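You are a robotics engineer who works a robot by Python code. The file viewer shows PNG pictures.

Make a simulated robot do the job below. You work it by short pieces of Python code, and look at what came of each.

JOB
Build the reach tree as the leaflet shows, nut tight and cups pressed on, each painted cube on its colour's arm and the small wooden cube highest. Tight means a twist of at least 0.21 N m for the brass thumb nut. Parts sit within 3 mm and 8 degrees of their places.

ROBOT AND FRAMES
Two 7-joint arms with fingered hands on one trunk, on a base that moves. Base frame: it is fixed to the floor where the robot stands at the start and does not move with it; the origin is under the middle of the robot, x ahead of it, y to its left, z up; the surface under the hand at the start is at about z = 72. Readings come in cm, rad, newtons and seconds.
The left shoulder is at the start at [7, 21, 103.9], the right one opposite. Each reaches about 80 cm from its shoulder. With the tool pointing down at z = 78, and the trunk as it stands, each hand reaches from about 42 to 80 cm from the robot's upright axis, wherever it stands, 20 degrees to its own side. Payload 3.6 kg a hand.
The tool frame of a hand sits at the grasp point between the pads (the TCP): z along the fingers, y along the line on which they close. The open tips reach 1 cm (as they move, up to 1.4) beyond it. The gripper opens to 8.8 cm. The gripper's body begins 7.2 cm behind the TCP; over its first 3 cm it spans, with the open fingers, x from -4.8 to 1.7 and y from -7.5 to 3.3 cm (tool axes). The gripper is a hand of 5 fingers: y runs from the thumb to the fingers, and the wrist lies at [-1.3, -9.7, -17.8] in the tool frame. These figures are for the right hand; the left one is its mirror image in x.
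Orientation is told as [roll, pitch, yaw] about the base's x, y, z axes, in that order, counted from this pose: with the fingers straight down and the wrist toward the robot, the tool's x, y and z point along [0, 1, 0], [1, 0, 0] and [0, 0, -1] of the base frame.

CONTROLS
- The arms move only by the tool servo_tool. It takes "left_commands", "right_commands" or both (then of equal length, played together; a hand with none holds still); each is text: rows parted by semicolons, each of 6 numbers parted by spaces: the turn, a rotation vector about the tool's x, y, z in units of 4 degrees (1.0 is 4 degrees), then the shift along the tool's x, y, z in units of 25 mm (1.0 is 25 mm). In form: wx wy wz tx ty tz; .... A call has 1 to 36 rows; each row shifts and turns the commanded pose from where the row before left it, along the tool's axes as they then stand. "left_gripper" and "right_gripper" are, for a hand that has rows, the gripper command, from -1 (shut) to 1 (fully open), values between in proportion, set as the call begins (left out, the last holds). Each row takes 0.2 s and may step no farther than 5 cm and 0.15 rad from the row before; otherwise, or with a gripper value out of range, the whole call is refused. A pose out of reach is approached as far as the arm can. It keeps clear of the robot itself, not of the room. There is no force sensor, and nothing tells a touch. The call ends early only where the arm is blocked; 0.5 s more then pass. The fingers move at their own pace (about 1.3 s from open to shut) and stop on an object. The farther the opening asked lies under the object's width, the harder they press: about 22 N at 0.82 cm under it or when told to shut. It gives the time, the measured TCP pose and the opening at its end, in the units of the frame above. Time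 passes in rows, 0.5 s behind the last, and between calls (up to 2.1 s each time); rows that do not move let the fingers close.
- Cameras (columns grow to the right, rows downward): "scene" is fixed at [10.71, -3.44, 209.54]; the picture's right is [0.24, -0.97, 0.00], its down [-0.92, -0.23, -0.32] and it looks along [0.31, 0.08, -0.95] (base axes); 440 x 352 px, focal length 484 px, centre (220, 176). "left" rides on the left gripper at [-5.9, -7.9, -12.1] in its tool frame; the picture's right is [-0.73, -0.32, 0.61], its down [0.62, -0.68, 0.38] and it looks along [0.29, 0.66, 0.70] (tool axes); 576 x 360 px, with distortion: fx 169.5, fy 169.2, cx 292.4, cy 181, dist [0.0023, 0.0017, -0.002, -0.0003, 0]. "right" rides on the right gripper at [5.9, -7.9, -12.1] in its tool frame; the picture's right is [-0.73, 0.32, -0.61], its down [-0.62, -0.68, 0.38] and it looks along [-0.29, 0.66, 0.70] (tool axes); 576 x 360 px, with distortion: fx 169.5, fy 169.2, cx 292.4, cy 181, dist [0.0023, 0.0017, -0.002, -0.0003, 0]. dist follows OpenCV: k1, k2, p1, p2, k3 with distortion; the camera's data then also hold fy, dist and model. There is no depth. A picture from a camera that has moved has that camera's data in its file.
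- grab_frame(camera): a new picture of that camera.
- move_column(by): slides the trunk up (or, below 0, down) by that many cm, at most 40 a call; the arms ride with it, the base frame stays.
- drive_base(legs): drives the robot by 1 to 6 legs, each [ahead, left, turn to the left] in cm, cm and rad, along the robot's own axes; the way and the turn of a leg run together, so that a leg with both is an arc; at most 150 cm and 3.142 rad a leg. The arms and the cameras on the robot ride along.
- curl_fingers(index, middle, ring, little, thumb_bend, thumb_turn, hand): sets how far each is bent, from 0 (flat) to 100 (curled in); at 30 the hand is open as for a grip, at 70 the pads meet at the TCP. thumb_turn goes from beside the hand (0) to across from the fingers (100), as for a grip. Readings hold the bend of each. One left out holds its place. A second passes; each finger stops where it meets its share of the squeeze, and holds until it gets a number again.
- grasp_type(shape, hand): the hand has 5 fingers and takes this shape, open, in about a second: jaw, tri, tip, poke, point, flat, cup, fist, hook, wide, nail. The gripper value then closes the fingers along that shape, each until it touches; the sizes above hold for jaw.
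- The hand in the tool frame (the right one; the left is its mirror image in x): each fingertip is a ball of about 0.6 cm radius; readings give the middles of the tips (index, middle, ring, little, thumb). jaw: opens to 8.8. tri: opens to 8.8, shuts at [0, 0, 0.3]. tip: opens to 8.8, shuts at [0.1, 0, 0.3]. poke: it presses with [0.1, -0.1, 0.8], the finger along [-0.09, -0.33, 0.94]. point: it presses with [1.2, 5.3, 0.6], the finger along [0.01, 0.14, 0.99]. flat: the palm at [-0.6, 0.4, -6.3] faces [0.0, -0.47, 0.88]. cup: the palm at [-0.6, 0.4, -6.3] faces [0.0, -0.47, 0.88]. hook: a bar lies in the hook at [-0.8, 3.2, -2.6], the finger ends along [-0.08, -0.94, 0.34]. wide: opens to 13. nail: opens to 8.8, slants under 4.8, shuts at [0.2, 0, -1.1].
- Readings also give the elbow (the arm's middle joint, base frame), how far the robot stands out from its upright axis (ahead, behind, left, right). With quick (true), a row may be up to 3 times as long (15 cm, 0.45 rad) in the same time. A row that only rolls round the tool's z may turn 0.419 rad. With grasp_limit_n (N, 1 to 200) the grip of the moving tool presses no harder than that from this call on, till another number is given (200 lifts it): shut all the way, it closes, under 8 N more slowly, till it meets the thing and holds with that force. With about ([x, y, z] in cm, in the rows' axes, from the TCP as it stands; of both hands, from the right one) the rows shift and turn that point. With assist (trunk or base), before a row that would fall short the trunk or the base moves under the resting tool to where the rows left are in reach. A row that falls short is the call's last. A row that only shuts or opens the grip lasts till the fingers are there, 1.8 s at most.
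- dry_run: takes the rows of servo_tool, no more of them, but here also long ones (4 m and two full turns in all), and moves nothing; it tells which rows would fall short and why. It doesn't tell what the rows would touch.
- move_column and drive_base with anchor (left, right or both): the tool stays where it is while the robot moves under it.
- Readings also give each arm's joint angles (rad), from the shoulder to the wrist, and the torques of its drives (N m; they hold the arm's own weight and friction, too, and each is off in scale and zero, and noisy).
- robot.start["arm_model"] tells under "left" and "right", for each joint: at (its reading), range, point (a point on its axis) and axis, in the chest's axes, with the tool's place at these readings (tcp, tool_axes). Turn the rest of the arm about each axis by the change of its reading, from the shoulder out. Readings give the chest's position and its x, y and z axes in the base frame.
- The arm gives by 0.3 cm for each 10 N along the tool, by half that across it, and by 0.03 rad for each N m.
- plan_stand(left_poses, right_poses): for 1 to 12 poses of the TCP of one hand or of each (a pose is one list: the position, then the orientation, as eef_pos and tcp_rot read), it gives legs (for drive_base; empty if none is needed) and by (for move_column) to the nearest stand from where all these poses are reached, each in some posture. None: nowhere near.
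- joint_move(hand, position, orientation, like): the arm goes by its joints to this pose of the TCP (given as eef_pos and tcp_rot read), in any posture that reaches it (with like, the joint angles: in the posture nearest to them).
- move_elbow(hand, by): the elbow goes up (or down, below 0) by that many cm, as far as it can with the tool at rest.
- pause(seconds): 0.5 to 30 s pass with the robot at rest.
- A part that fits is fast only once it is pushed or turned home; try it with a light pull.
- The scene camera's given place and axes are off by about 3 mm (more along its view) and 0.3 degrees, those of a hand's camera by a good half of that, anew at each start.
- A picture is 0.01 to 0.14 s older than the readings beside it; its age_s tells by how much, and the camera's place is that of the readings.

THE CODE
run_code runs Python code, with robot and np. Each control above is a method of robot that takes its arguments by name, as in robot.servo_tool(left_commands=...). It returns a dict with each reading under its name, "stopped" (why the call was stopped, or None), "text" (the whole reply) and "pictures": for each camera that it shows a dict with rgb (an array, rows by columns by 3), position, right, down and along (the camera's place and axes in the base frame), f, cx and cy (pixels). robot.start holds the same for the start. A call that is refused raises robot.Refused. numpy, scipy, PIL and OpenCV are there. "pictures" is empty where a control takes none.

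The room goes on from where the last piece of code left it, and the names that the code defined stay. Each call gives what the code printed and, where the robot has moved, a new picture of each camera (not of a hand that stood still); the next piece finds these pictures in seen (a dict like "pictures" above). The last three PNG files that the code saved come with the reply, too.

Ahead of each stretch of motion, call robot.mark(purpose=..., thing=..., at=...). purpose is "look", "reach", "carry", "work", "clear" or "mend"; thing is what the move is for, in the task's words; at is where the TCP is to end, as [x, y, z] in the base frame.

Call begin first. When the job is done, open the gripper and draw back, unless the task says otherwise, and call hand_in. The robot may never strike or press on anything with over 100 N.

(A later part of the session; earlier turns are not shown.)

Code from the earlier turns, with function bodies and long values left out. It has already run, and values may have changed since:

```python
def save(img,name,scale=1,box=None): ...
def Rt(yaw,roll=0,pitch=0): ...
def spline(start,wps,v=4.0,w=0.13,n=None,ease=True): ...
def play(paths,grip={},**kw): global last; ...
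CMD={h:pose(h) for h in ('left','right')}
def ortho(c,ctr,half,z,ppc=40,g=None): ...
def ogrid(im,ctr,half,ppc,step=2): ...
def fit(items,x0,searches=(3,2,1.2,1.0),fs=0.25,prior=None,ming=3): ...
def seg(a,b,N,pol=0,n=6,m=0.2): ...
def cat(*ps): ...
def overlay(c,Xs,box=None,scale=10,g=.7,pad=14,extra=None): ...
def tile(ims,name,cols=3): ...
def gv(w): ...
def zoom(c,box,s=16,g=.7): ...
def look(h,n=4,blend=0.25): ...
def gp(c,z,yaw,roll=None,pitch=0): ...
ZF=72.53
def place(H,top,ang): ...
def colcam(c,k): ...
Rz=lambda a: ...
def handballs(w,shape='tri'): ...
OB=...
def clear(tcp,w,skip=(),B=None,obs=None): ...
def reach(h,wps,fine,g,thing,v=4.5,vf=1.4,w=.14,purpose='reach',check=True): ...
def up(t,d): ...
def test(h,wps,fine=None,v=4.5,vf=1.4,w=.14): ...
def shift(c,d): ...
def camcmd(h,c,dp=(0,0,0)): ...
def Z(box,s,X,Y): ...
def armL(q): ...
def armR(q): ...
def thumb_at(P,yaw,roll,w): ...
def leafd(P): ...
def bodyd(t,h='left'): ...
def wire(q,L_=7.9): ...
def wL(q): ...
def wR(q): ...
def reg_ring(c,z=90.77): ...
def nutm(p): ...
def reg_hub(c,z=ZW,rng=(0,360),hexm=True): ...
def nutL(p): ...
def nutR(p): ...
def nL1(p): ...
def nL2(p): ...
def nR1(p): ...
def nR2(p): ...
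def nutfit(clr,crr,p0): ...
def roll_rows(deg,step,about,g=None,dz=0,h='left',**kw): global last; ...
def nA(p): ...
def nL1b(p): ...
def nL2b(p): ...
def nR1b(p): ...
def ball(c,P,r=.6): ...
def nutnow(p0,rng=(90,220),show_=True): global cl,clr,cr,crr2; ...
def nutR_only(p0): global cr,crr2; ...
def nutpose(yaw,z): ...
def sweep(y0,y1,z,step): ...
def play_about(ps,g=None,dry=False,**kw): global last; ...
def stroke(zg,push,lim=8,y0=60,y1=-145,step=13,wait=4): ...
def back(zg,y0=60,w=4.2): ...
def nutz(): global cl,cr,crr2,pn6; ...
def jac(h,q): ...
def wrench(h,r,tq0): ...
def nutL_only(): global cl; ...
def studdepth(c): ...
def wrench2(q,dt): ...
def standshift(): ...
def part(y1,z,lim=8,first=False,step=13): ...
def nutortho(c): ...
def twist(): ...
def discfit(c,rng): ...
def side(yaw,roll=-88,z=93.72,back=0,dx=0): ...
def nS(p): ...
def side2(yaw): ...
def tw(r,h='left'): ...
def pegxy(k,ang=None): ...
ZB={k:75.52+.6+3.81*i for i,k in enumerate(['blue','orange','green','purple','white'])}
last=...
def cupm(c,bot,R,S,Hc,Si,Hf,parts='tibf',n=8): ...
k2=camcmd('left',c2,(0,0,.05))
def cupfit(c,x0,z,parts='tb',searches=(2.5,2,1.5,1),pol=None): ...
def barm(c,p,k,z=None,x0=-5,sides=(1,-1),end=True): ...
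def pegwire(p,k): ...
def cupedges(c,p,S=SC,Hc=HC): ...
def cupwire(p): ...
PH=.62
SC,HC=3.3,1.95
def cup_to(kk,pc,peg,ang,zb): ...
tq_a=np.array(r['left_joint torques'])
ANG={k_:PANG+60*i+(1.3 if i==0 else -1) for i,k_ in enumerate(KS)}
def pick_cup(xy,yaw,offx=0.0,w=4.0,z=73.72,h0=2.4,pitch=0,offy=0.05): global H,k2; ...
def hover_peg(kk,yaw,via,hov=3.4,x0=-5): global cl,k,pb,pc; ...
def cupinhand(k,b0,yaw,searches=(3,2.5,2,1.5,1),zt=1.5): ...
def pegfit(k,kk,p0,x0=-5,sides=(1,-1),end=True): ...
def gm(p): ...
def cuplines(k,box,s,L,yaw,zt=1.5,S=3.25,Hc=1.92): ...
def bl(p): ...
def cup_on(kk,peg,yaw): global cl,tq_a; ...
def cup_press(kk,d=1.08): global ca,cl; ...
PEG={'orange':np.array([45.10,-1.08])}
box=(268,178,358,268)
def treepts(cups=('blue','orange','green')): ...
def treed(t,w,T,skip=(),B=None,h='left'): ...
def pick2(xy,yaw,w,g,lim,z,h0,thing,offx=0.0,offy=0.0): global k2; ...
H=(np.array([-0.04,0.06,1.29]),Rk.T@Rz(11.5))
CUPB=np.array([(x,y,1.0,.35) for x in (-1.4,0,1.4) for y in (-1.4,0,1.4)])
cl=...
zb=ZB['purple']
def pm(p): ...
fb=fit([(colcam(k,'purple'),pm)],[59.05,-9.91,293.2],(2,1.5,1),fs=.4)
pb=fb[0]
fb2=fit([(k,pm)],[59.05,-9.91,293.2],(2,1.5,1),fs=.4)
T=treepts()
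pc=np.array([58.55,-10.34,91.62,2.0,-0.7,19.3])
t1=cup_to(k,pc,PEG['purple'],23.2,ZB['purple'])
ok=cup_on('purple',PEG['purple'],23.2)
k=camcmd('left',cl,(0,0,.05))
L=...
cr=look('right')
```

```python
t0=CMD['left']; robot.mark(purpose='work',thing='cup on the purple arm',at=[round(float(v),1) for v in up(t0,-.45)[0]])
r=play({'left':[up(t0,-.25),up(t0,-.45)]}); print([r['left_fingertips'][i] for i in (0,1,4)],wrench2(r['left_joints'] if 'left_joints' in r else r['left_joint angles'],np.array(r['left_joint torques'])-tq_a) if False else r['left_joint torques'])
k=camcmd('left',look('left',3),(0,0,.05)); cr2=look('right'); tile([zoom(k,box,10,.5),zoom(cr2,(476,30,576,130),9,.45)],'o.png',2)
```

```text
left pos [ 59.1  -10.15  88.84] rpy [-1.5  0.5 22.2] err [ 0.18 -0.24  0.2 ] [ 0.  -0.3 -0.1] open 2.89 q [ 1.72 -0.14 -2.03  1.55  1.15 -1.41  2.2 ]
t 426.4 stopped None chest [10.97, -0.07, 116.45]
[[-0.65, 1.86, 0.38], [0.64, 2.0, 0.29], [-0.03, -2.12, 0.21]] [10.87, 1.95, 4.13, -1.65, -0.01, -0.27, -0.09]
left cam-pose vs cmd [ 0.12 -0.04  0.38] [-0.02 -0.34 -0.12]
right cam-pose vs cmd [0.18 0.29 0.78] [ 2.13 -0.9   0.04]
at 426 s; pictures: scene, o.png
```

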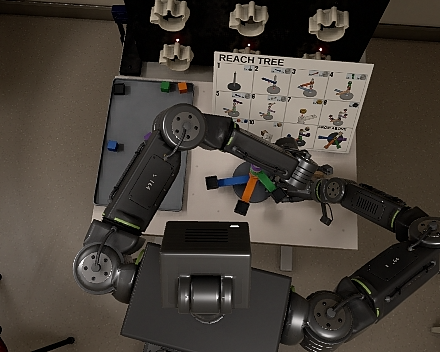

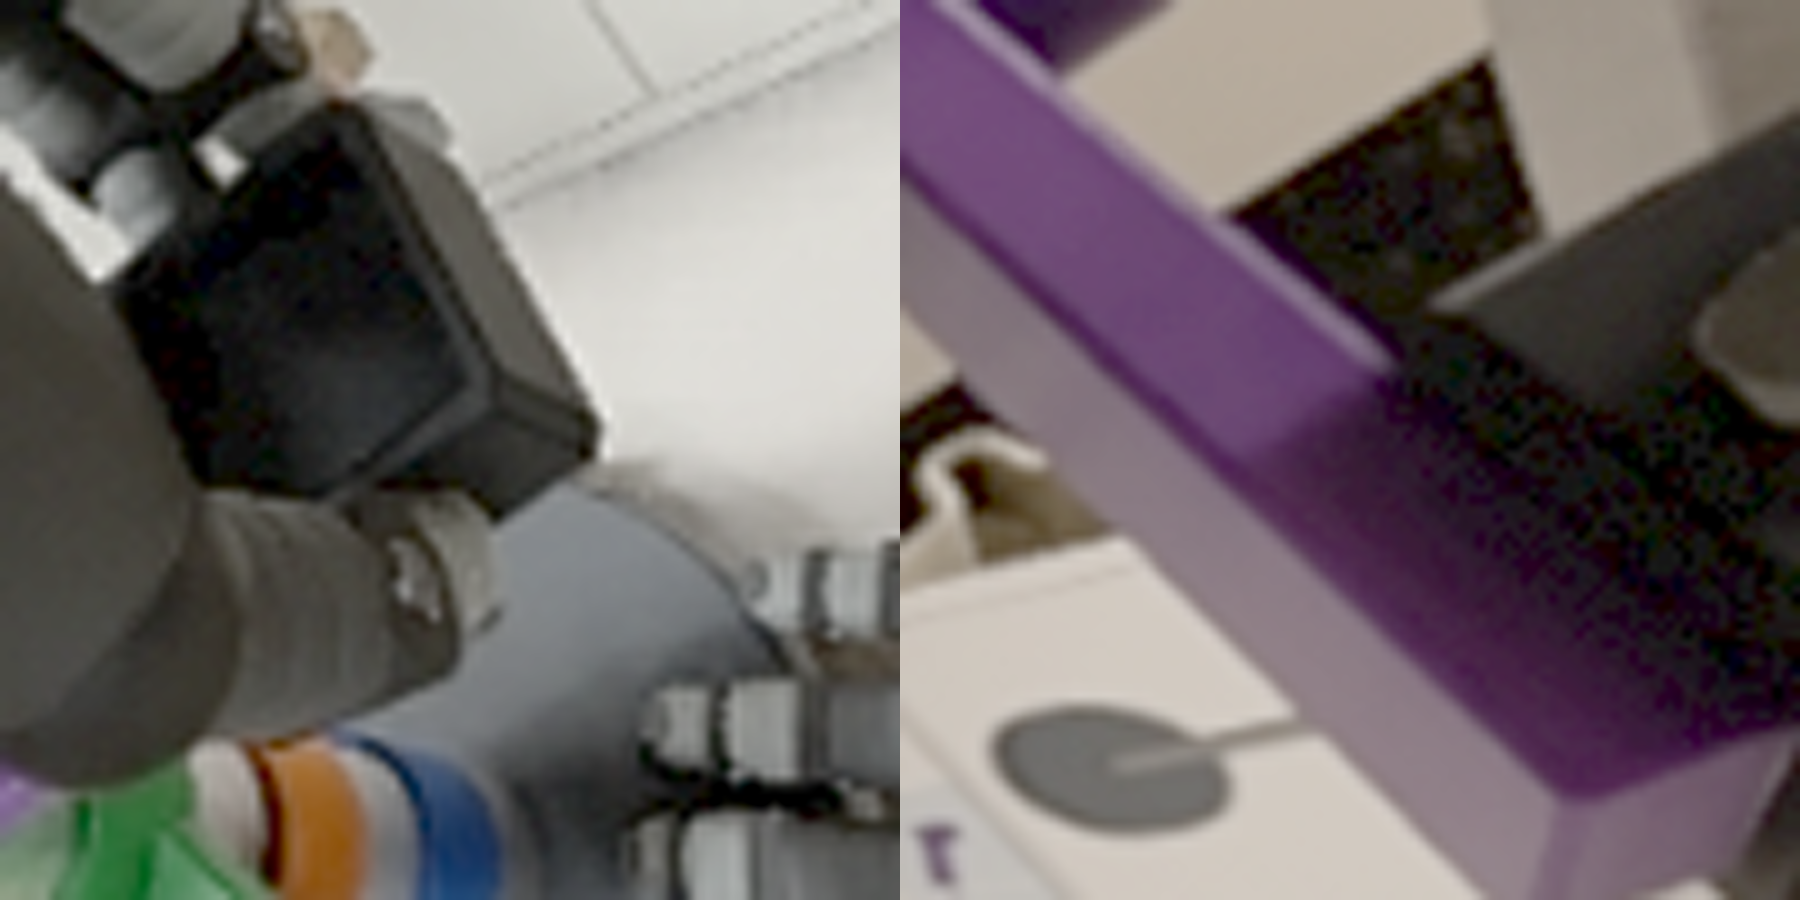

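```python
robot.mark(purpose='clear',thing='cup on the purple arm',at=[round(float(v),1) for v in up(CMD['left'],.15)[0]])
r=play({'left':[up(CMD['left'],.15)]},{'left':gv(4.2)}); print([r['left_fingertips'][i] for i in (0,1,4)],r['left_gripper_opening'] if 'left_gripper_opening' in r else '')
CPU=camcmd('left',look('left',3),(0,0,.05))
OB.pop('cup4',None); c5xy=np.array([75.1,44.8]); y=14; t=gp(c5xy,73.47,y,0); print(clear(t,4.2,skip=('cup5',)),bodyd(t))
T=treepts(('blue','orange','green','purple'))
A=[up(CMD['left'],7.5),(np.array([59.,-5,97.8]),Rt(21,0)),(np.array([60.5,6,97.2]),Rt(19,0)),(np.array([66.,24,90]),Rt(16,0)),(np.array([73.,40.5,81.5]),Rt(14,0)),up(t,4.8)]; ps=test('left',A,[t]); print([treed(p,4.2,T)[:2] for p in ps[:10]])
save(zoom(CPU,box,10,.5),'o.png')
```

```text
left pos [ 59.14 -10.    88.86] rpy [-1.4  0.8 22.2] err [ 0.22 -0.09  0.07] [-0.  -0.  -0.1] open 3.72 q [ 1.71 -0.13 -2.03  1.55  1.15 -1.41  2.2 ]
t 427.3 stopped None chest [11.06, -0.09, 116.46]
[[-0.86, 2.43, 0.26], [0.7, 2.45, 0.33], [-0.01, -2.47, 0.26]] 
left cam-pose vs cmd [0.1  0.05 0.01] [-0.11 -0.14 -0.08]
(0.21, 'rimL', 11) {'cam': np.float64(23.2), 'wrist': np.float64(30.6), 'palm': np.float64(31.8), 'thumb': np.float64(30.1), 'knuck': np.float64(33.2)}
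21 every row is in reach
[(1.19, 14), (4.4, 0), (3.51, 0), (2.57, 0), (3.22, 0), (6.68, 0), (10.17, 0), (13.92, 0), (17.33, 11), (18.53, 11)]
at 427 s; pictures: scene, left, o.png
```

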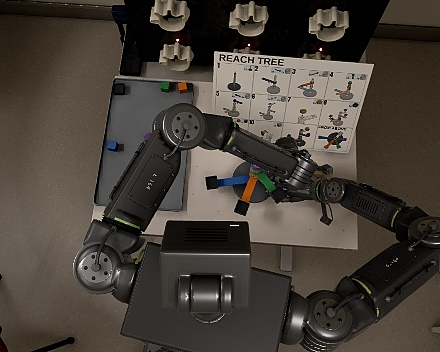

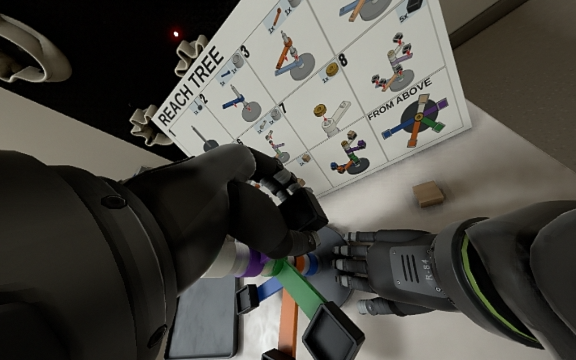

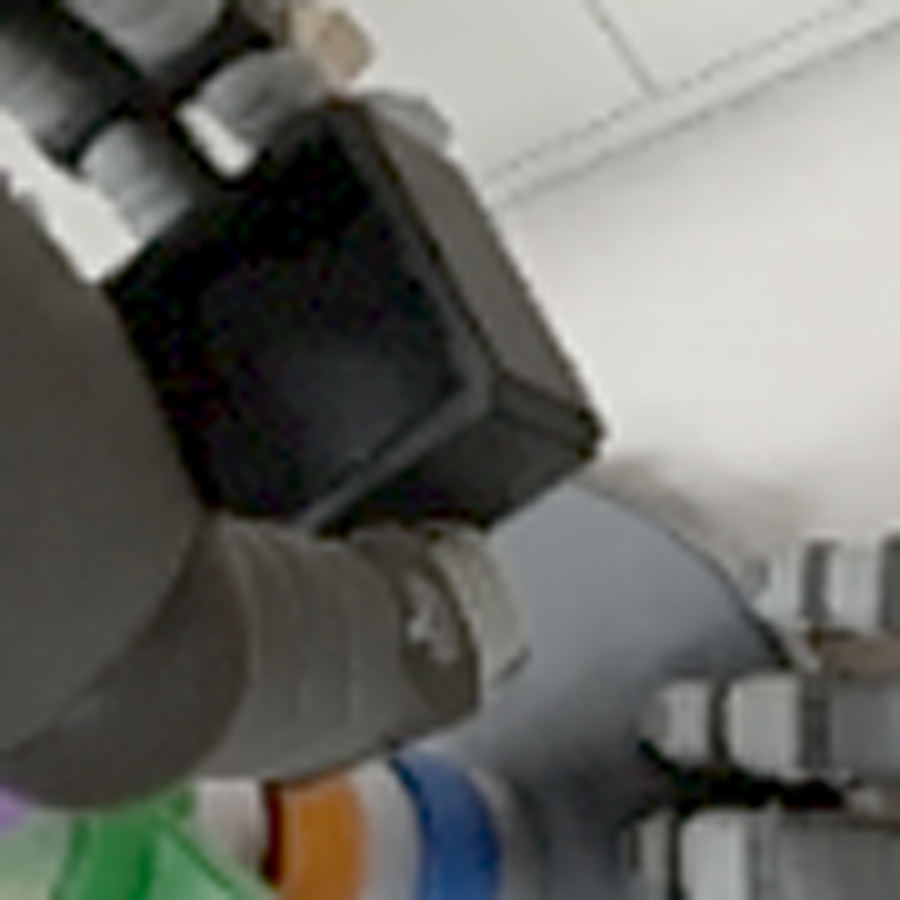

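```python
r=reach('left',A,[up(t,2.65)],None,'cup',vf=1.6)
cl=look('left'); k=camcmd('left',cl,(0,0,.05)); K5=k; f=None
for a in (14,10,18):
    try: f=cupfit(k,[*c5xy,a],ZF,'tb',(4,3,2,1.5,1)); print(f[:3])
    except Exception as e: print(a,e)
ims=[ogrid(ortho(k,c5xy+[1,.5],4.5,ZF+HC,90,.5),c5xy+[1,.5],4.5,90,1),ogrid(ortho(k,c5xy+[1,.5],4.5,73.75,90,.5),c5xy+[1,.5],4.5,90,1)]
tile(ims,'o.png',2)
if f: save(overlay(k,cupwire(np.r_[f[0][:2],ZF,0,0,f[0][2]]),scale=10,g=.5),'o2.png')
```

```text
19 rows: every row is in reach
left pos [75.37 44.61 76.54] rpy [-0.2 -0.3 14. ] err [ 0.22 -0.2   0.12] [-0.1 -0.4 -0. ] open 4.2 q [ 1.36  0.78 -2.09  0.84  1.52 -0.37  0.57]
t 432.5 stopped None chest [11.05, 0.16, 115.85]
  elbow [40.48, 40.84, 109.61] tips [[-0.84, 2.72, 0.29], [0.78, 2.71, 0.29], [-0.01, -2.82, 0.22]]
left cam-pose vs cmd [ 0.36 -0.06  0.01] [-0.1  -0.35 -0.12]
(array([75.33, 45.29, 13.81]), 0.176168234190495, 39)
(array([75.33, 45.29, 13.81]), 0.1761860795275981, 39)
(array([75.33, 45.29, 13.81]), 0.17615713874165045, 39)
at 433 s; pictures: scene, left, o.png, o2.png
```

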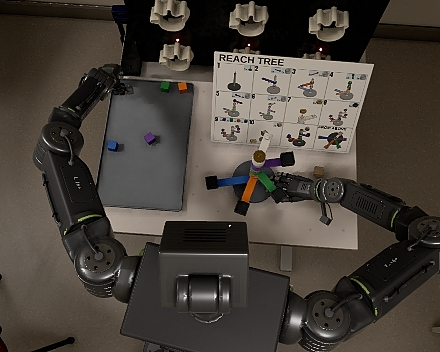

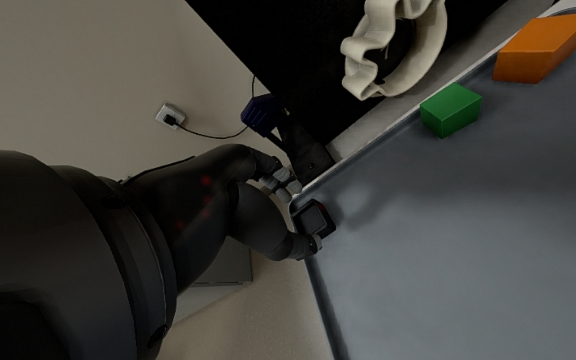

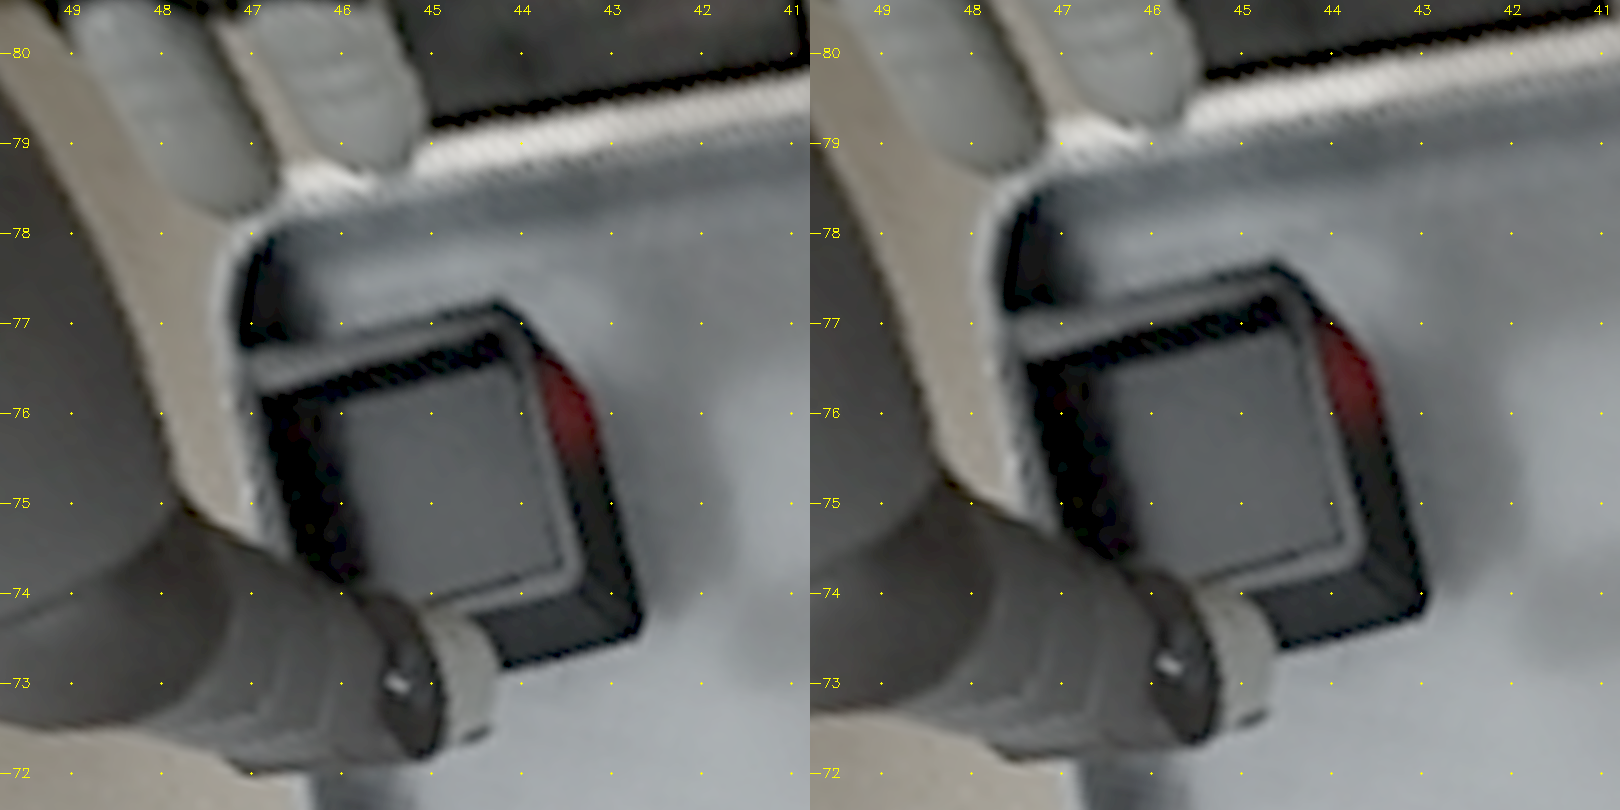

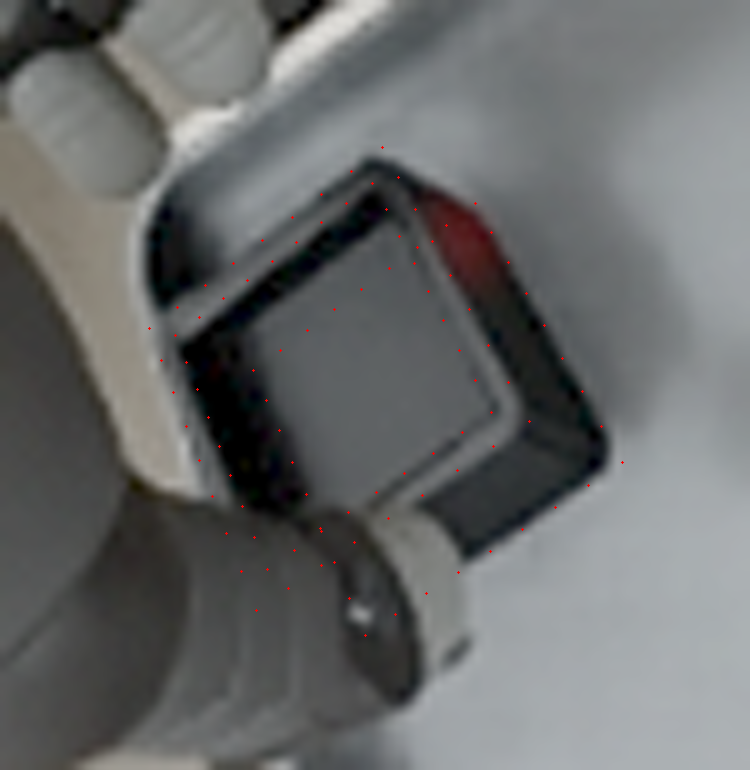

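```python
r=pick2(np.array([75.33,45.29]),13.8,None,2.7,7,73.47,2.65,'cup',offy=.17)
save(zoom(k2,box,10,.5),'o.png'); zt=k2['tcp'][0][2]-ZF; pa=cupinhand(k2,np.array([75.33,45.29,0]),13.8,zt=zt)
```

```text
left pos [75.36 45.07 73.97] rpy [-0.2 -0.3 14. ] err [ 0.2  -0.18  0.2 ] [-0.1 -0.4  0.2] open 4.2 q [ 1.25  0.72 -2.    0.71  1.64 -0.35  0.41]
t 433.7 stopped None chest [11.04, 0.13, 115.85]
   [[-0.84, 2.72, 0.29], [0.78, 2.71, 0.29], [-0.01, -2.82, 0.22]]
left pos [75.38 45.07 73.96] rpy [-0.2 -0.3 14. ] err [ 0.22 -0.18  0.19] [-0.1 -0.4  0.2] open 2.97 q [ 1.25  0.72 -2.01  0.71  1.63 -0.35  0.42]
t 435.2 stopped None chest [11.05, 0.14, 115.85]
  tips [[-0.78, 2.06, 0.25], [0.66, 2.09, 0.31], [2.11, -0.6, -5.19], [3.02, -0.66, -5.67], [-0.04, -2.15, 0.22]]
[56.0, 56.0, 99.0, 100.0, 57.0, 100.0]
left cam-pose vs cmd [0.22 0.03 0.13] [-0.04 -0.28 -0.03]
cup (array([75.23, 45.36, 72.53,  4.23,  1.9 , 13.52]), 0.1795966812899242, 50) in tool [0.1  0.09 1.29]
at 435 s; pictures: scene, left, o.png
```

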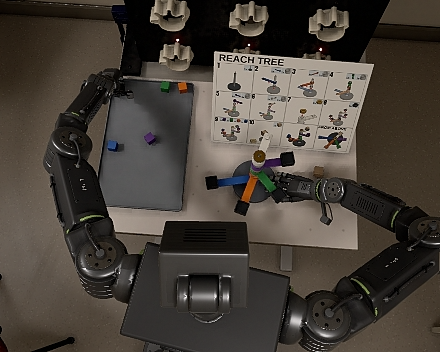

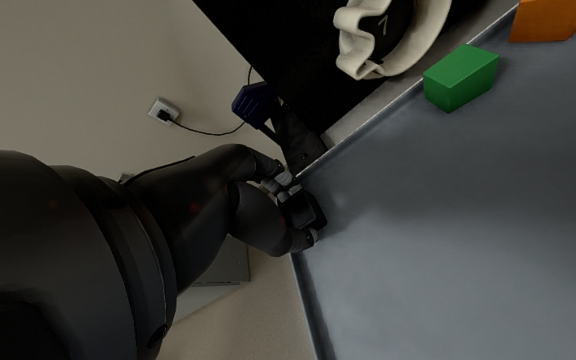

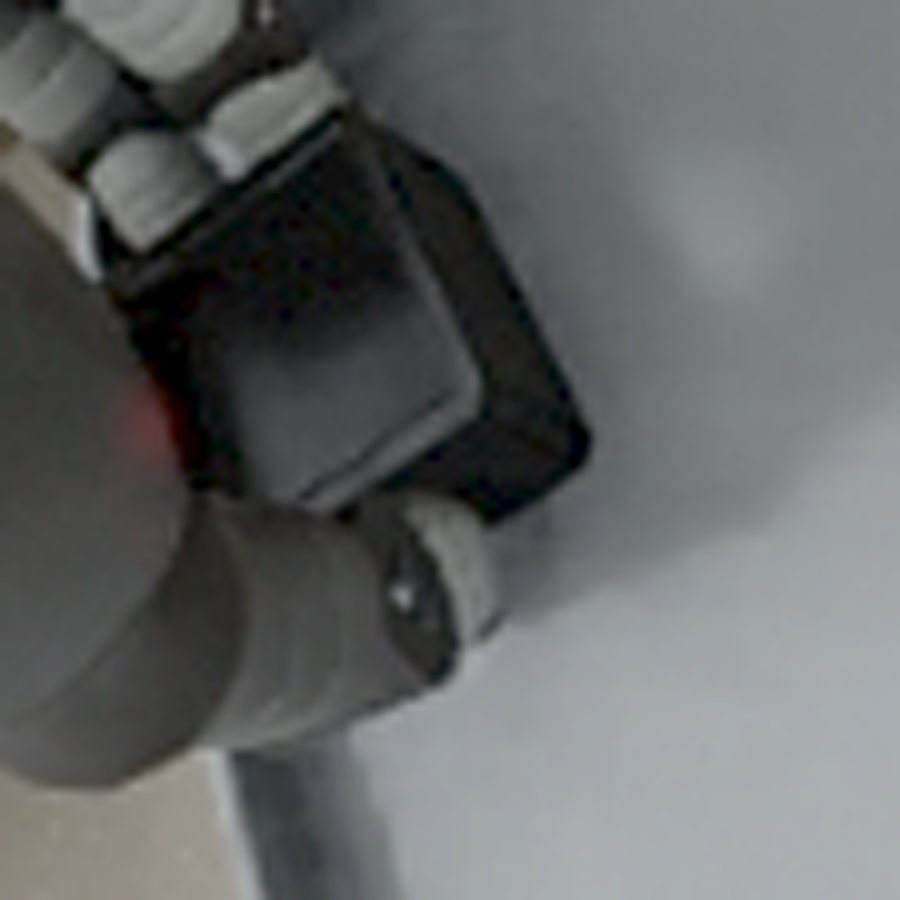

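```python
Rk=k2['tcp'][1]; H=(np.array([0.04,0.1,1.33]),Rk.T@Rz(13.8)); ANG['white']=351.0; T=treepts(('blue','orange','green','purple'))
Pw=pegxy('white',ANG['white'])-[.2,.0]
W=[up(CMD['left'],3.5),place(H,(71.5,37,82),9),place(H,(65,17,93),0),place(H,(62.8,3,96.2),-7),place(H,(*Pw,ZB['white']+PH+3.4),-9)]
ps=spline(CMD['left'],W,3.4,.14); B=np.vstack([handballs(3.0),CUPB]); d=[treed(p,3,T,B=B)[:2] for p in ps]; print(d[-8:],min(min(bodyd(p).values()) for p in ps))
if min(a for a,b in d)>1.0:
    r=reach('left',W,None,None,'cup for the white arm',v=3.4,purpose='carry')
    cl=look('left'); k=camcmd('left',cl,(0,0,.05)); KW=k; print(k['tcp'][0]+k['tcp'][1]@H[0])
    pb=np.r_[Pw,351]; box2=(280,175,380,275)
    tile([zoom(k,box,10,.5),overlay(k,pegwire(pb,'white'),scale=9,g=1.0,box=box2,extra=barm(k,pb,'white')[0])],'o.png',2)
```

```text
[(17.85, 0), (14.73, 0), (11.67, 0), (8.76, 0), (6.14, 0), (4.06, 0), (2.97, 0), (2.79, 0)] 11.5
19 rows: every row is in reach
left pos [62.37 -4.12 96.69] rpy [ 0.1 -0.2 -9.2] err [ 0.09 -0.26 -0.02] [ 0.1 -0.1 -0.2] open 2.98 q [ 1.81  0.27 -1.87  1.82  1.06 -1.2   1.55]
t 440.7 stopped None chest [11.09, -0.02, 115.9]
  elbow [47.63, 26.45, 122.04] tips [[-0.7, 1.98, 0.28], [0.83, 2.1, 0.44], [-0.04, -2.15, 0.22]]
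left cam-pose vs cmd [0.13 0.04 0.05] [ 0.04 -0.08 -0.12]
[62.39 -3.84 95.43]
at 441 s; pictures: scene, left, o.png
```

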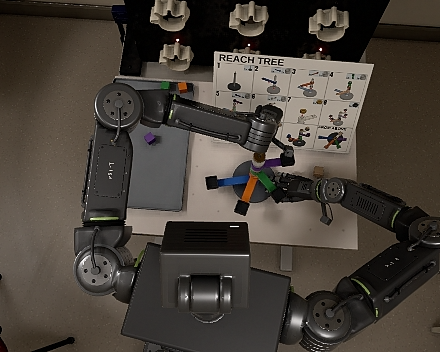

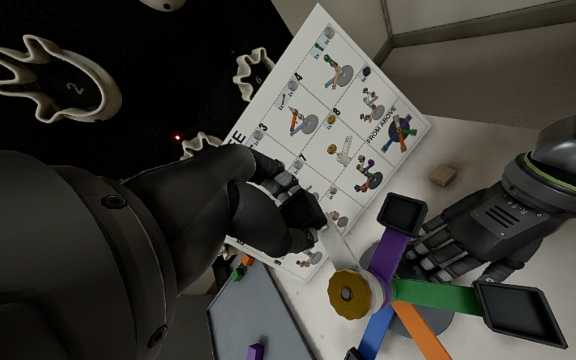

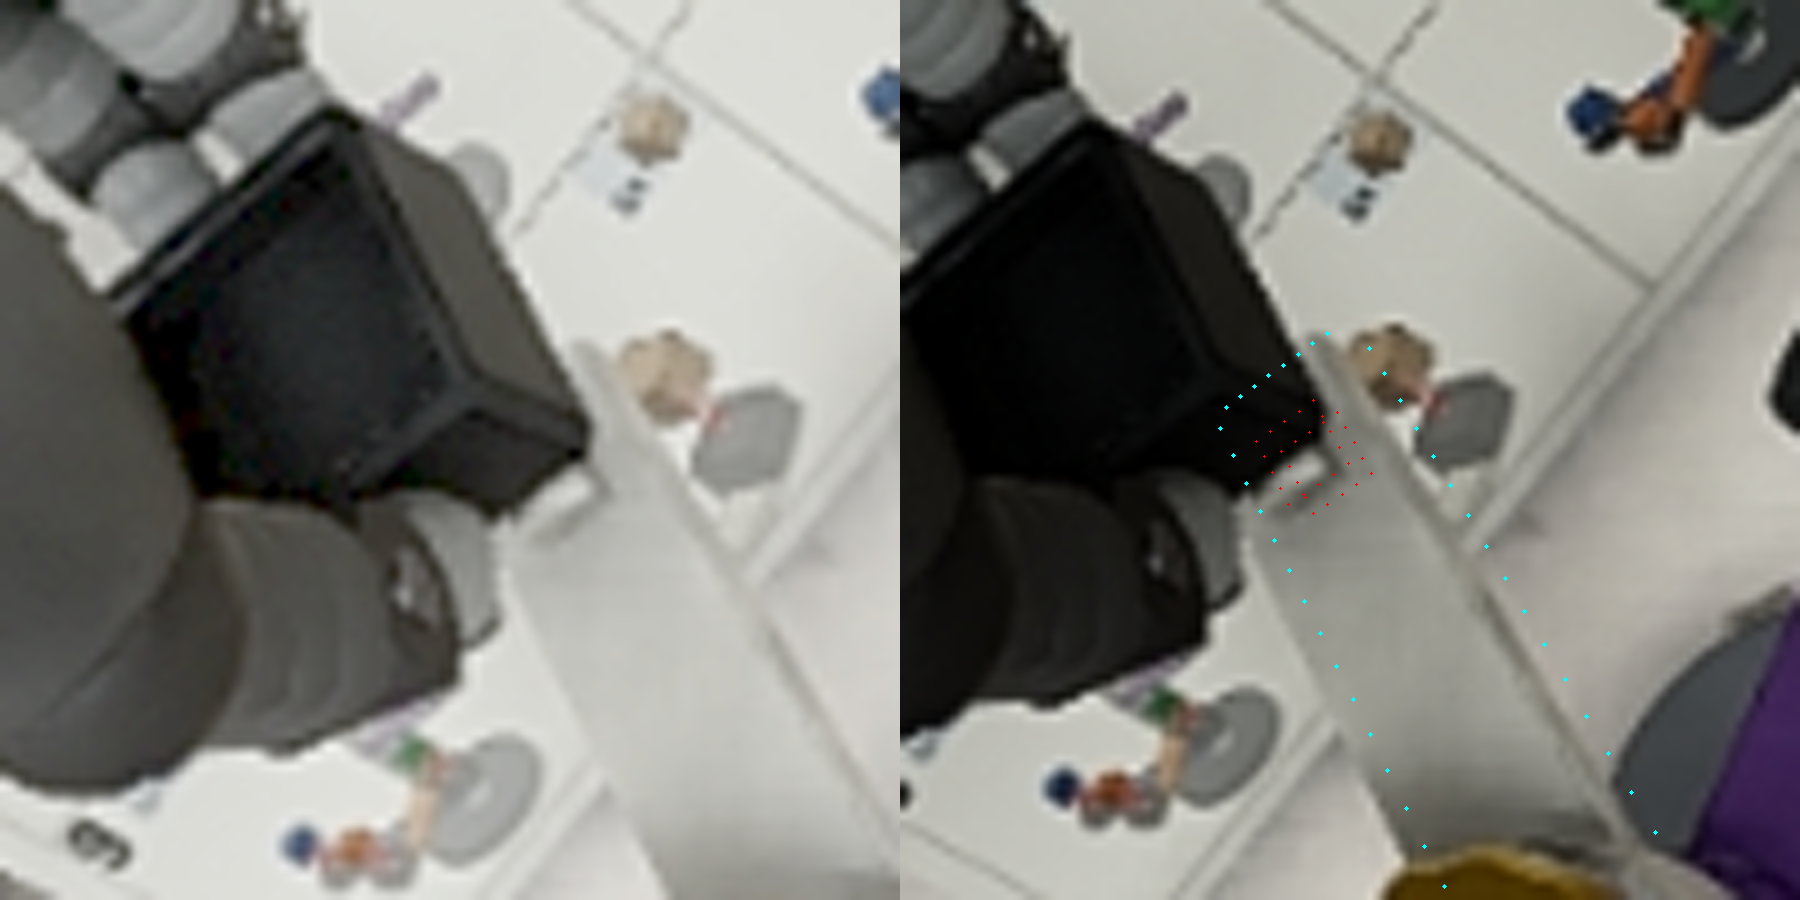

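```python
zb=ZB['white']
def con(im,lo=120,hi=215): return np.clip((im.astype(float)-lo)*255/(hi-lo),0,255).astype(np.uint8)
ims=[ogrid(con(ortho(k,Pw+[-1,0],3.2,z,140),110,200),Pw+[-1,0],3.2,140,1) for z in (zb,zb+PH)]
tile(ims,'o.png',2)
pc=cupinhand(k,k['tcp'][0]+k['tcp'][1]@H[0],-9,zt=1.33)
pcl=cuplines(k,box,10,{'ft':[(112,290),(325,108)],'sb':[(462,182),(588,420)],'nb':[(585,455),(500,515)],'st':[(362,135),(478,375)],'nt':[(465,412),(350,498)],'up':[(350,112),(450,172)]},-9,zt=1.33)
pbw=pegfit(k,'white',np.r_[Pw+[0,.3],351],x0=-3.6,end=False)
```

```text
cup (array([62.39, -3.82, 95.43,  0.88,  1.14, -8.22]), 0.1325623335864367, 52) in tool [0.06 0.1  1.33]
cup [62.43 -3.86 95.43 -0.6  -0.47 -9.49] in tool [0.02 0.14 1.33] tilt in tool [-0.56 -0.52 -0.  ] res [-0.4  0.1  0.  -0.2 -0.2 -0.2  0.3 -0.1 -0.   0.2  0.  -0.1 -0.  -0. ]
bar (array([200.73, -35.81, 349.02]), nan, 0)
at 441 s; pictures: o.png
```

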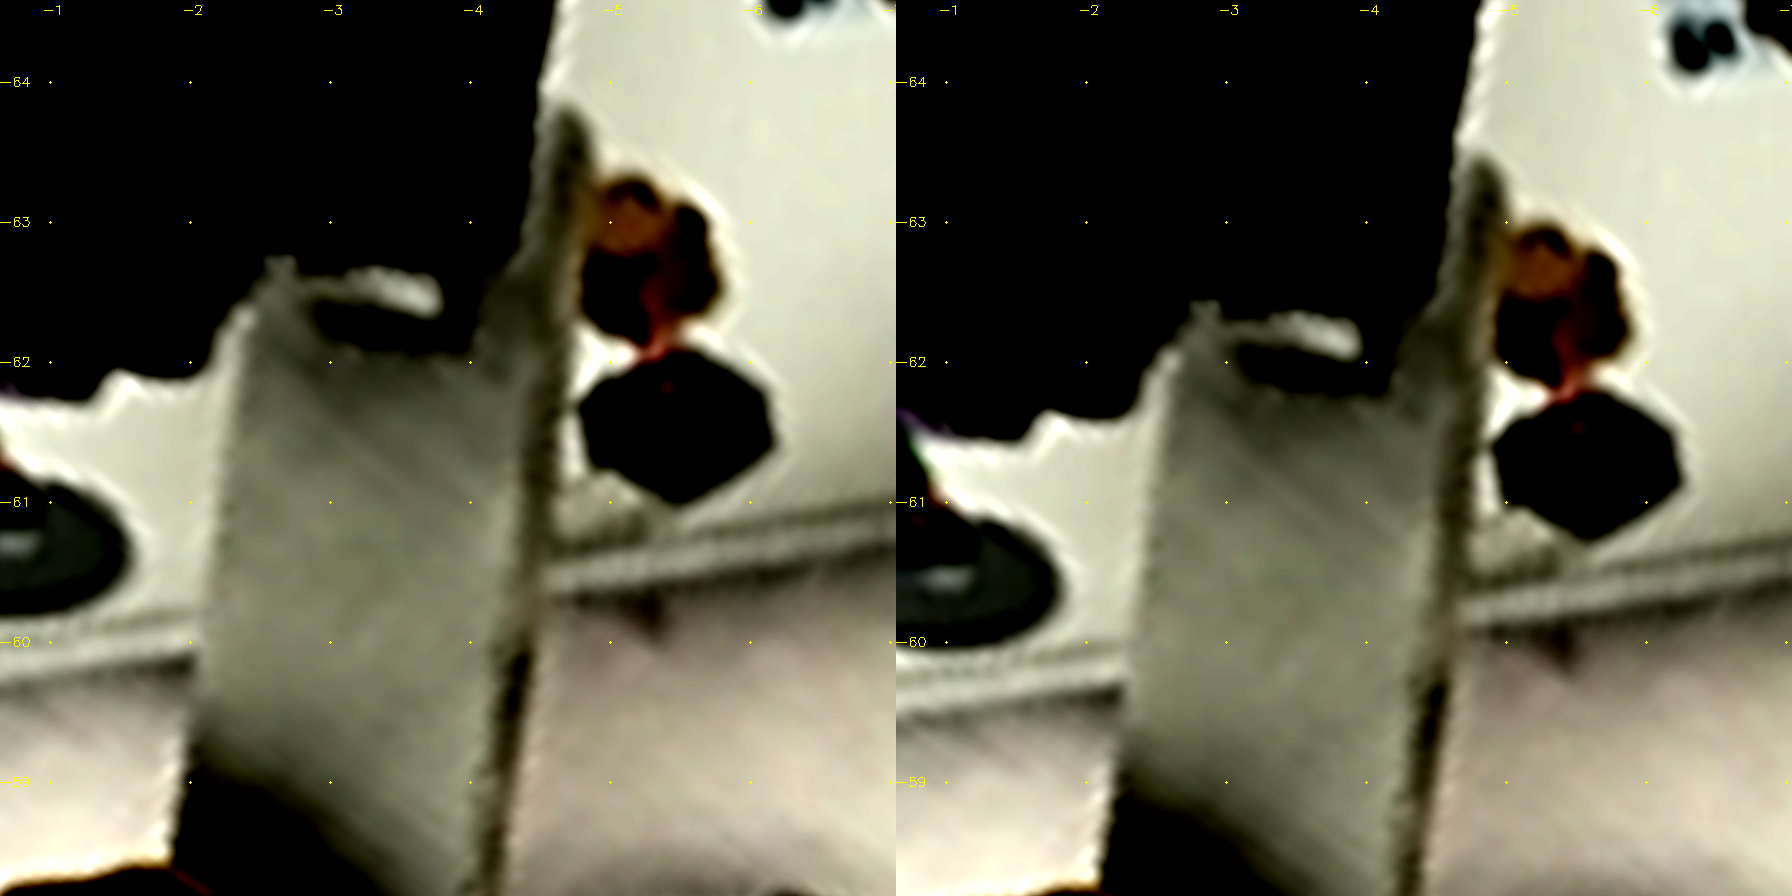

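```python
ANG['white']=352.7; PEG['white']=np.array([62.52,-3.53]); T=treepts(('blue','orange','green','purple'))
pc=np.array([62.41,-3.84,95.43,0,0,-8.9])
t1=cup_to(k,pc,PEG['white'],-7.3,ZB['white']); print(treed(t1,4.0,T,skip=(5,)))
ok=cup_on('white',PEG['white'],-7.3); print(ok); save(zoom(cl,box,10,.5),'o.png')
```

```text
(0.77, 0, array([ 0. , -3.2, -1.8,  0.8]))
left pos [62.44 -3.63 93.07] rpy [-0.2 -0.4 -7.4] err [ 0.05 -0.08  0.13] [-0.2 -0.3  0. ] open 3.03 q [ 1.73  0.26 -1.91  1.81  0.96 -1.19  1.62]
t 442.3 stopped None chest [11.1, -0.04, 115.9]
   [[-0.81, 2.03, 0.31], [0.74, 2.02, 0.34], [-0.04, -2.15, 0.22]] [12.89  0.39  6.57 -1.38 -0.57  0.08  0.06] ez 0.13 was -0.02
left cam-pose vs cmd [ 0.   -0.02  0.04] [-0.28 -0.11 -0.01]
True
at 442 s; pictures: scene, left, o.png
```

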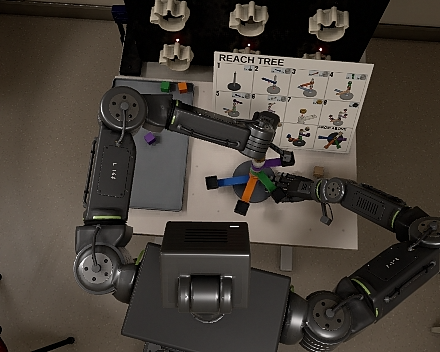

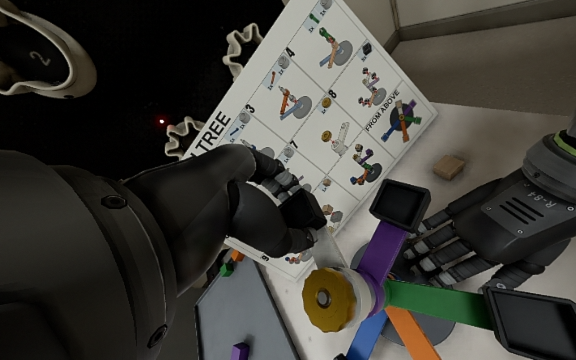

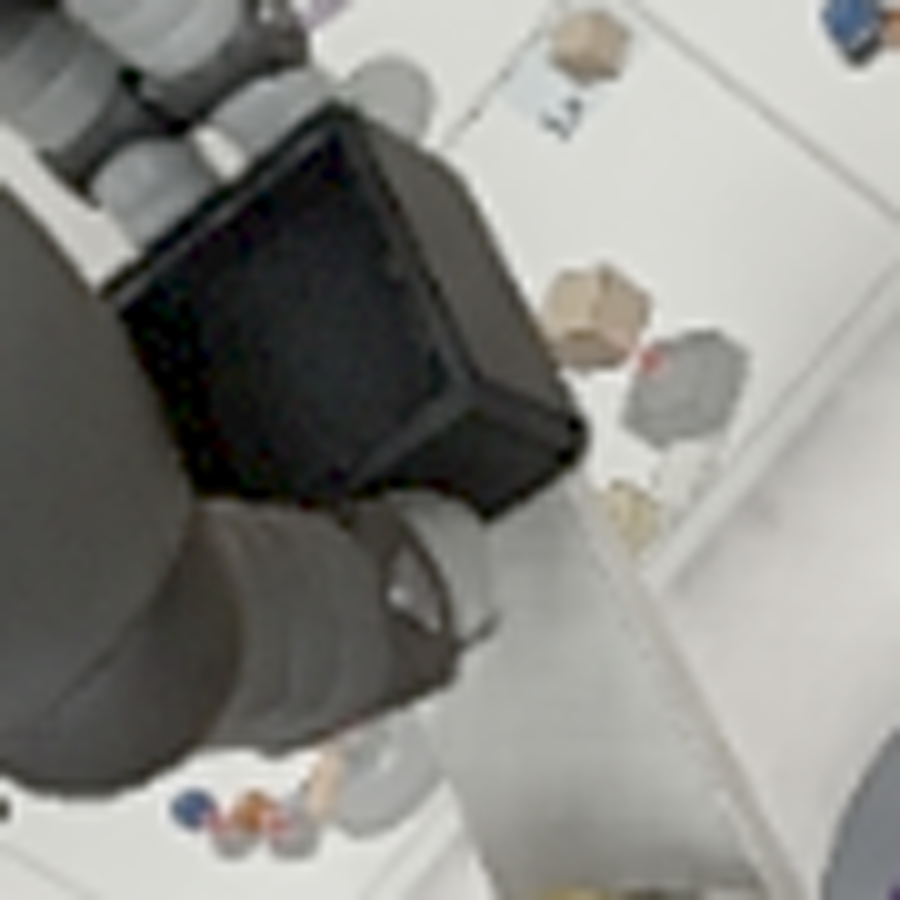

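```python
t0=CMD['left']; robot.mark(purpose='work',thing='cup on the white arm',at=[round(float(v),1) for v in up(t0,-.45)[0]])
r=play({'left':[up(t0,-.25),up(t0,-.45)]}); print([r['left_fingertips'][i] for i in (0,1,4)],r['left_joint torques'])
k=camcmd('left',look('left',3),(0,0,.05)); cr2=look('right'); tile([zoom(k,box,10,.5),zoom(cr2,(476,0,576,100),9,.45)],'o.png',2)
```

```text
left pos [62.54 -3.61 92.64] rpy [-0.3 -0.5 -7.4] err [ 0.15 -0.06  0.15] [-0.3 -0.4  0. ] open 3.07 q [ 1.72  0.26 -1.91  1.8   0.95 -1.19  1.62]
t 443.4 stopped None chest [11.04, -0.01, 115.91]
[[-0.75, 2.01, 0.34], [0.7, 1.93, 0.32], [-0.11, -2.12, 0.19]] [11.69, 0.93, 5.15, -1.15, -0.21, 0.03, -0.08]
left cam-pose vs cmd [-0.01  0.07  0.32] [-0.32 -0.28 -0.11]
right cam-pose vs cmd [0.14 0.4  0.68] [ 2.23 -0.89  0.13]
at 443 s; pictures: scene, left, o.png
```

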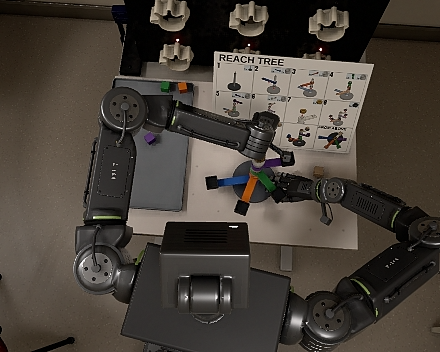

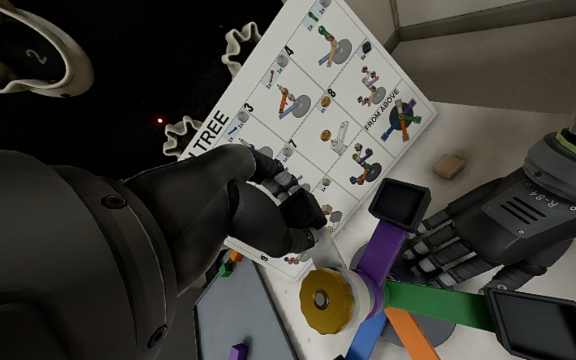

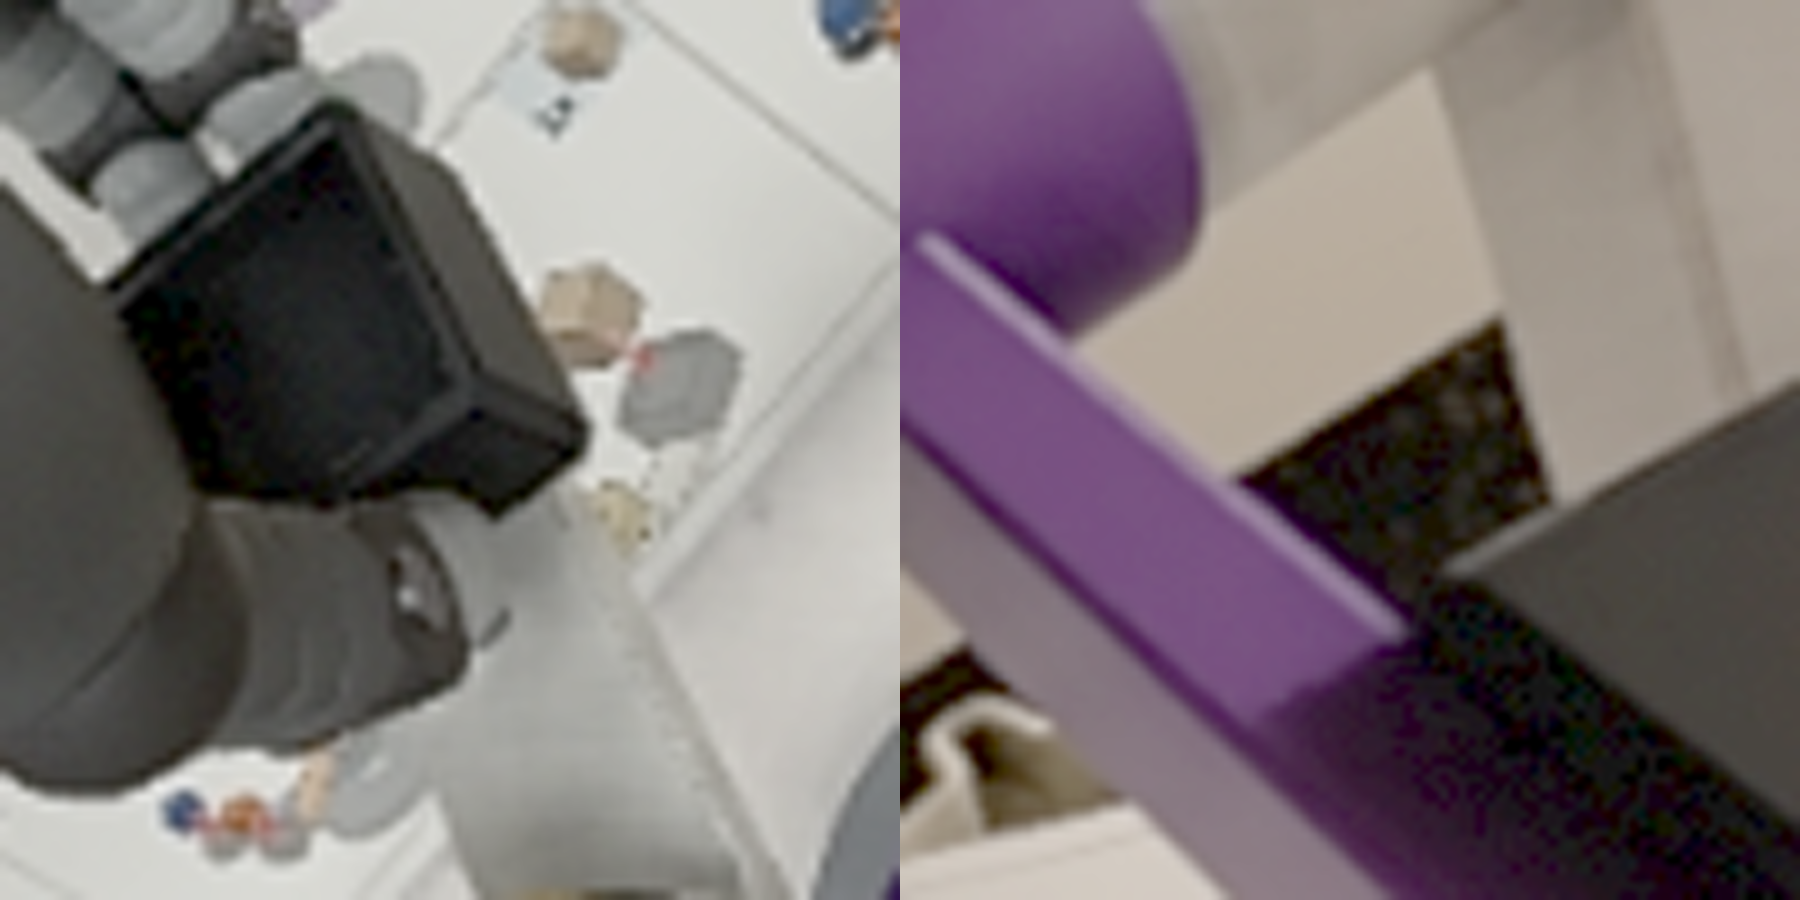

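```python
print([a for a in last if a.startswith('left')])
robot.mark(purpose='clear',thing='cup on the white arm',at=[round(float(v),1) for v in up(CMD['left'],4.5)[0]])
t0=CMD['left']; r=play({'left':[up(t0,.15)]*3+[up(t0,1.0),up(t0,2.8),up(t0,4.5)]},{'left':gv(3.95)}); print(r['left_fingertips'])
CWH=camcmd('left',look('left',3),(0,0,.05))
robot.mark(purpose='reach',thing='cup on the white arm',at=[round(float(v),1) for v in CMD['left'][0]])
r=robot.grasp_type(shape='poke',hand='left'); last=r; print(r['left_fingertips'],r['left_bend'],r['left_eef_pos'])
k=camcmd('left',look('left',3),(0,0,.05)); pw=np.r_[PEG['white'],ZB['white'],0,0,-7.3]
tile([overlay(CWH,cupwire(pw),scale=10,g=.5,box=(275,190,365,280)),overlay(k,cupwire(pw),scale=10,g=.5,box=(275,190,365,280))],'o.png',2)
```

```text
['left_eef_pos', 'left_tcp_rot', 'left_opening', 'left_shape', 'left_bend', 'left_fingertips', 'left_joint angles', 'left_joint torques', 'left_elbow', "left joints allow a turn about the tool's z of"]
left pos [62.56 -3.59 97.19] rpy [-0.2 -0.4 -7.4] err [ 0.17 -0.04  0.2 ] [-0.2 -0.3  0. ] open 3.95 q [ 1.81  0.28 -1.86  1.82  1.06 -1.22  1.57]
t 445.3 stopped None chest [10.91, -0.06, 115.75]
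[[-0.85, 2.53, 0.28], [0.7, 2.56, 0.29], [2.11, -0.58, -4.7], [3.16, -0.61, -5.11], [0.03, -2.66, 0.23]]
left cam-pose vs cmd [ 0.22  0.05 -0.02] [-0.27 -0.17  0.1 ]
[[-0.11, 0.4, 0.23], [0.81, -0.35, -3.49], [2.14, -0.58, -4.22], [3.21, -0.8, -4.62], [-1.07, 0.22, -3.3]] [70.0, 90.0, 92.0, 92.0, 100.0, 93.0] [62.55, -3.59, 97.19]
left cam-pose vs cmd [ 0.21  0.05 -0.02] [-0.28 -0.18  0.11]
at 447 s; pictures: scene, left, o.png
```

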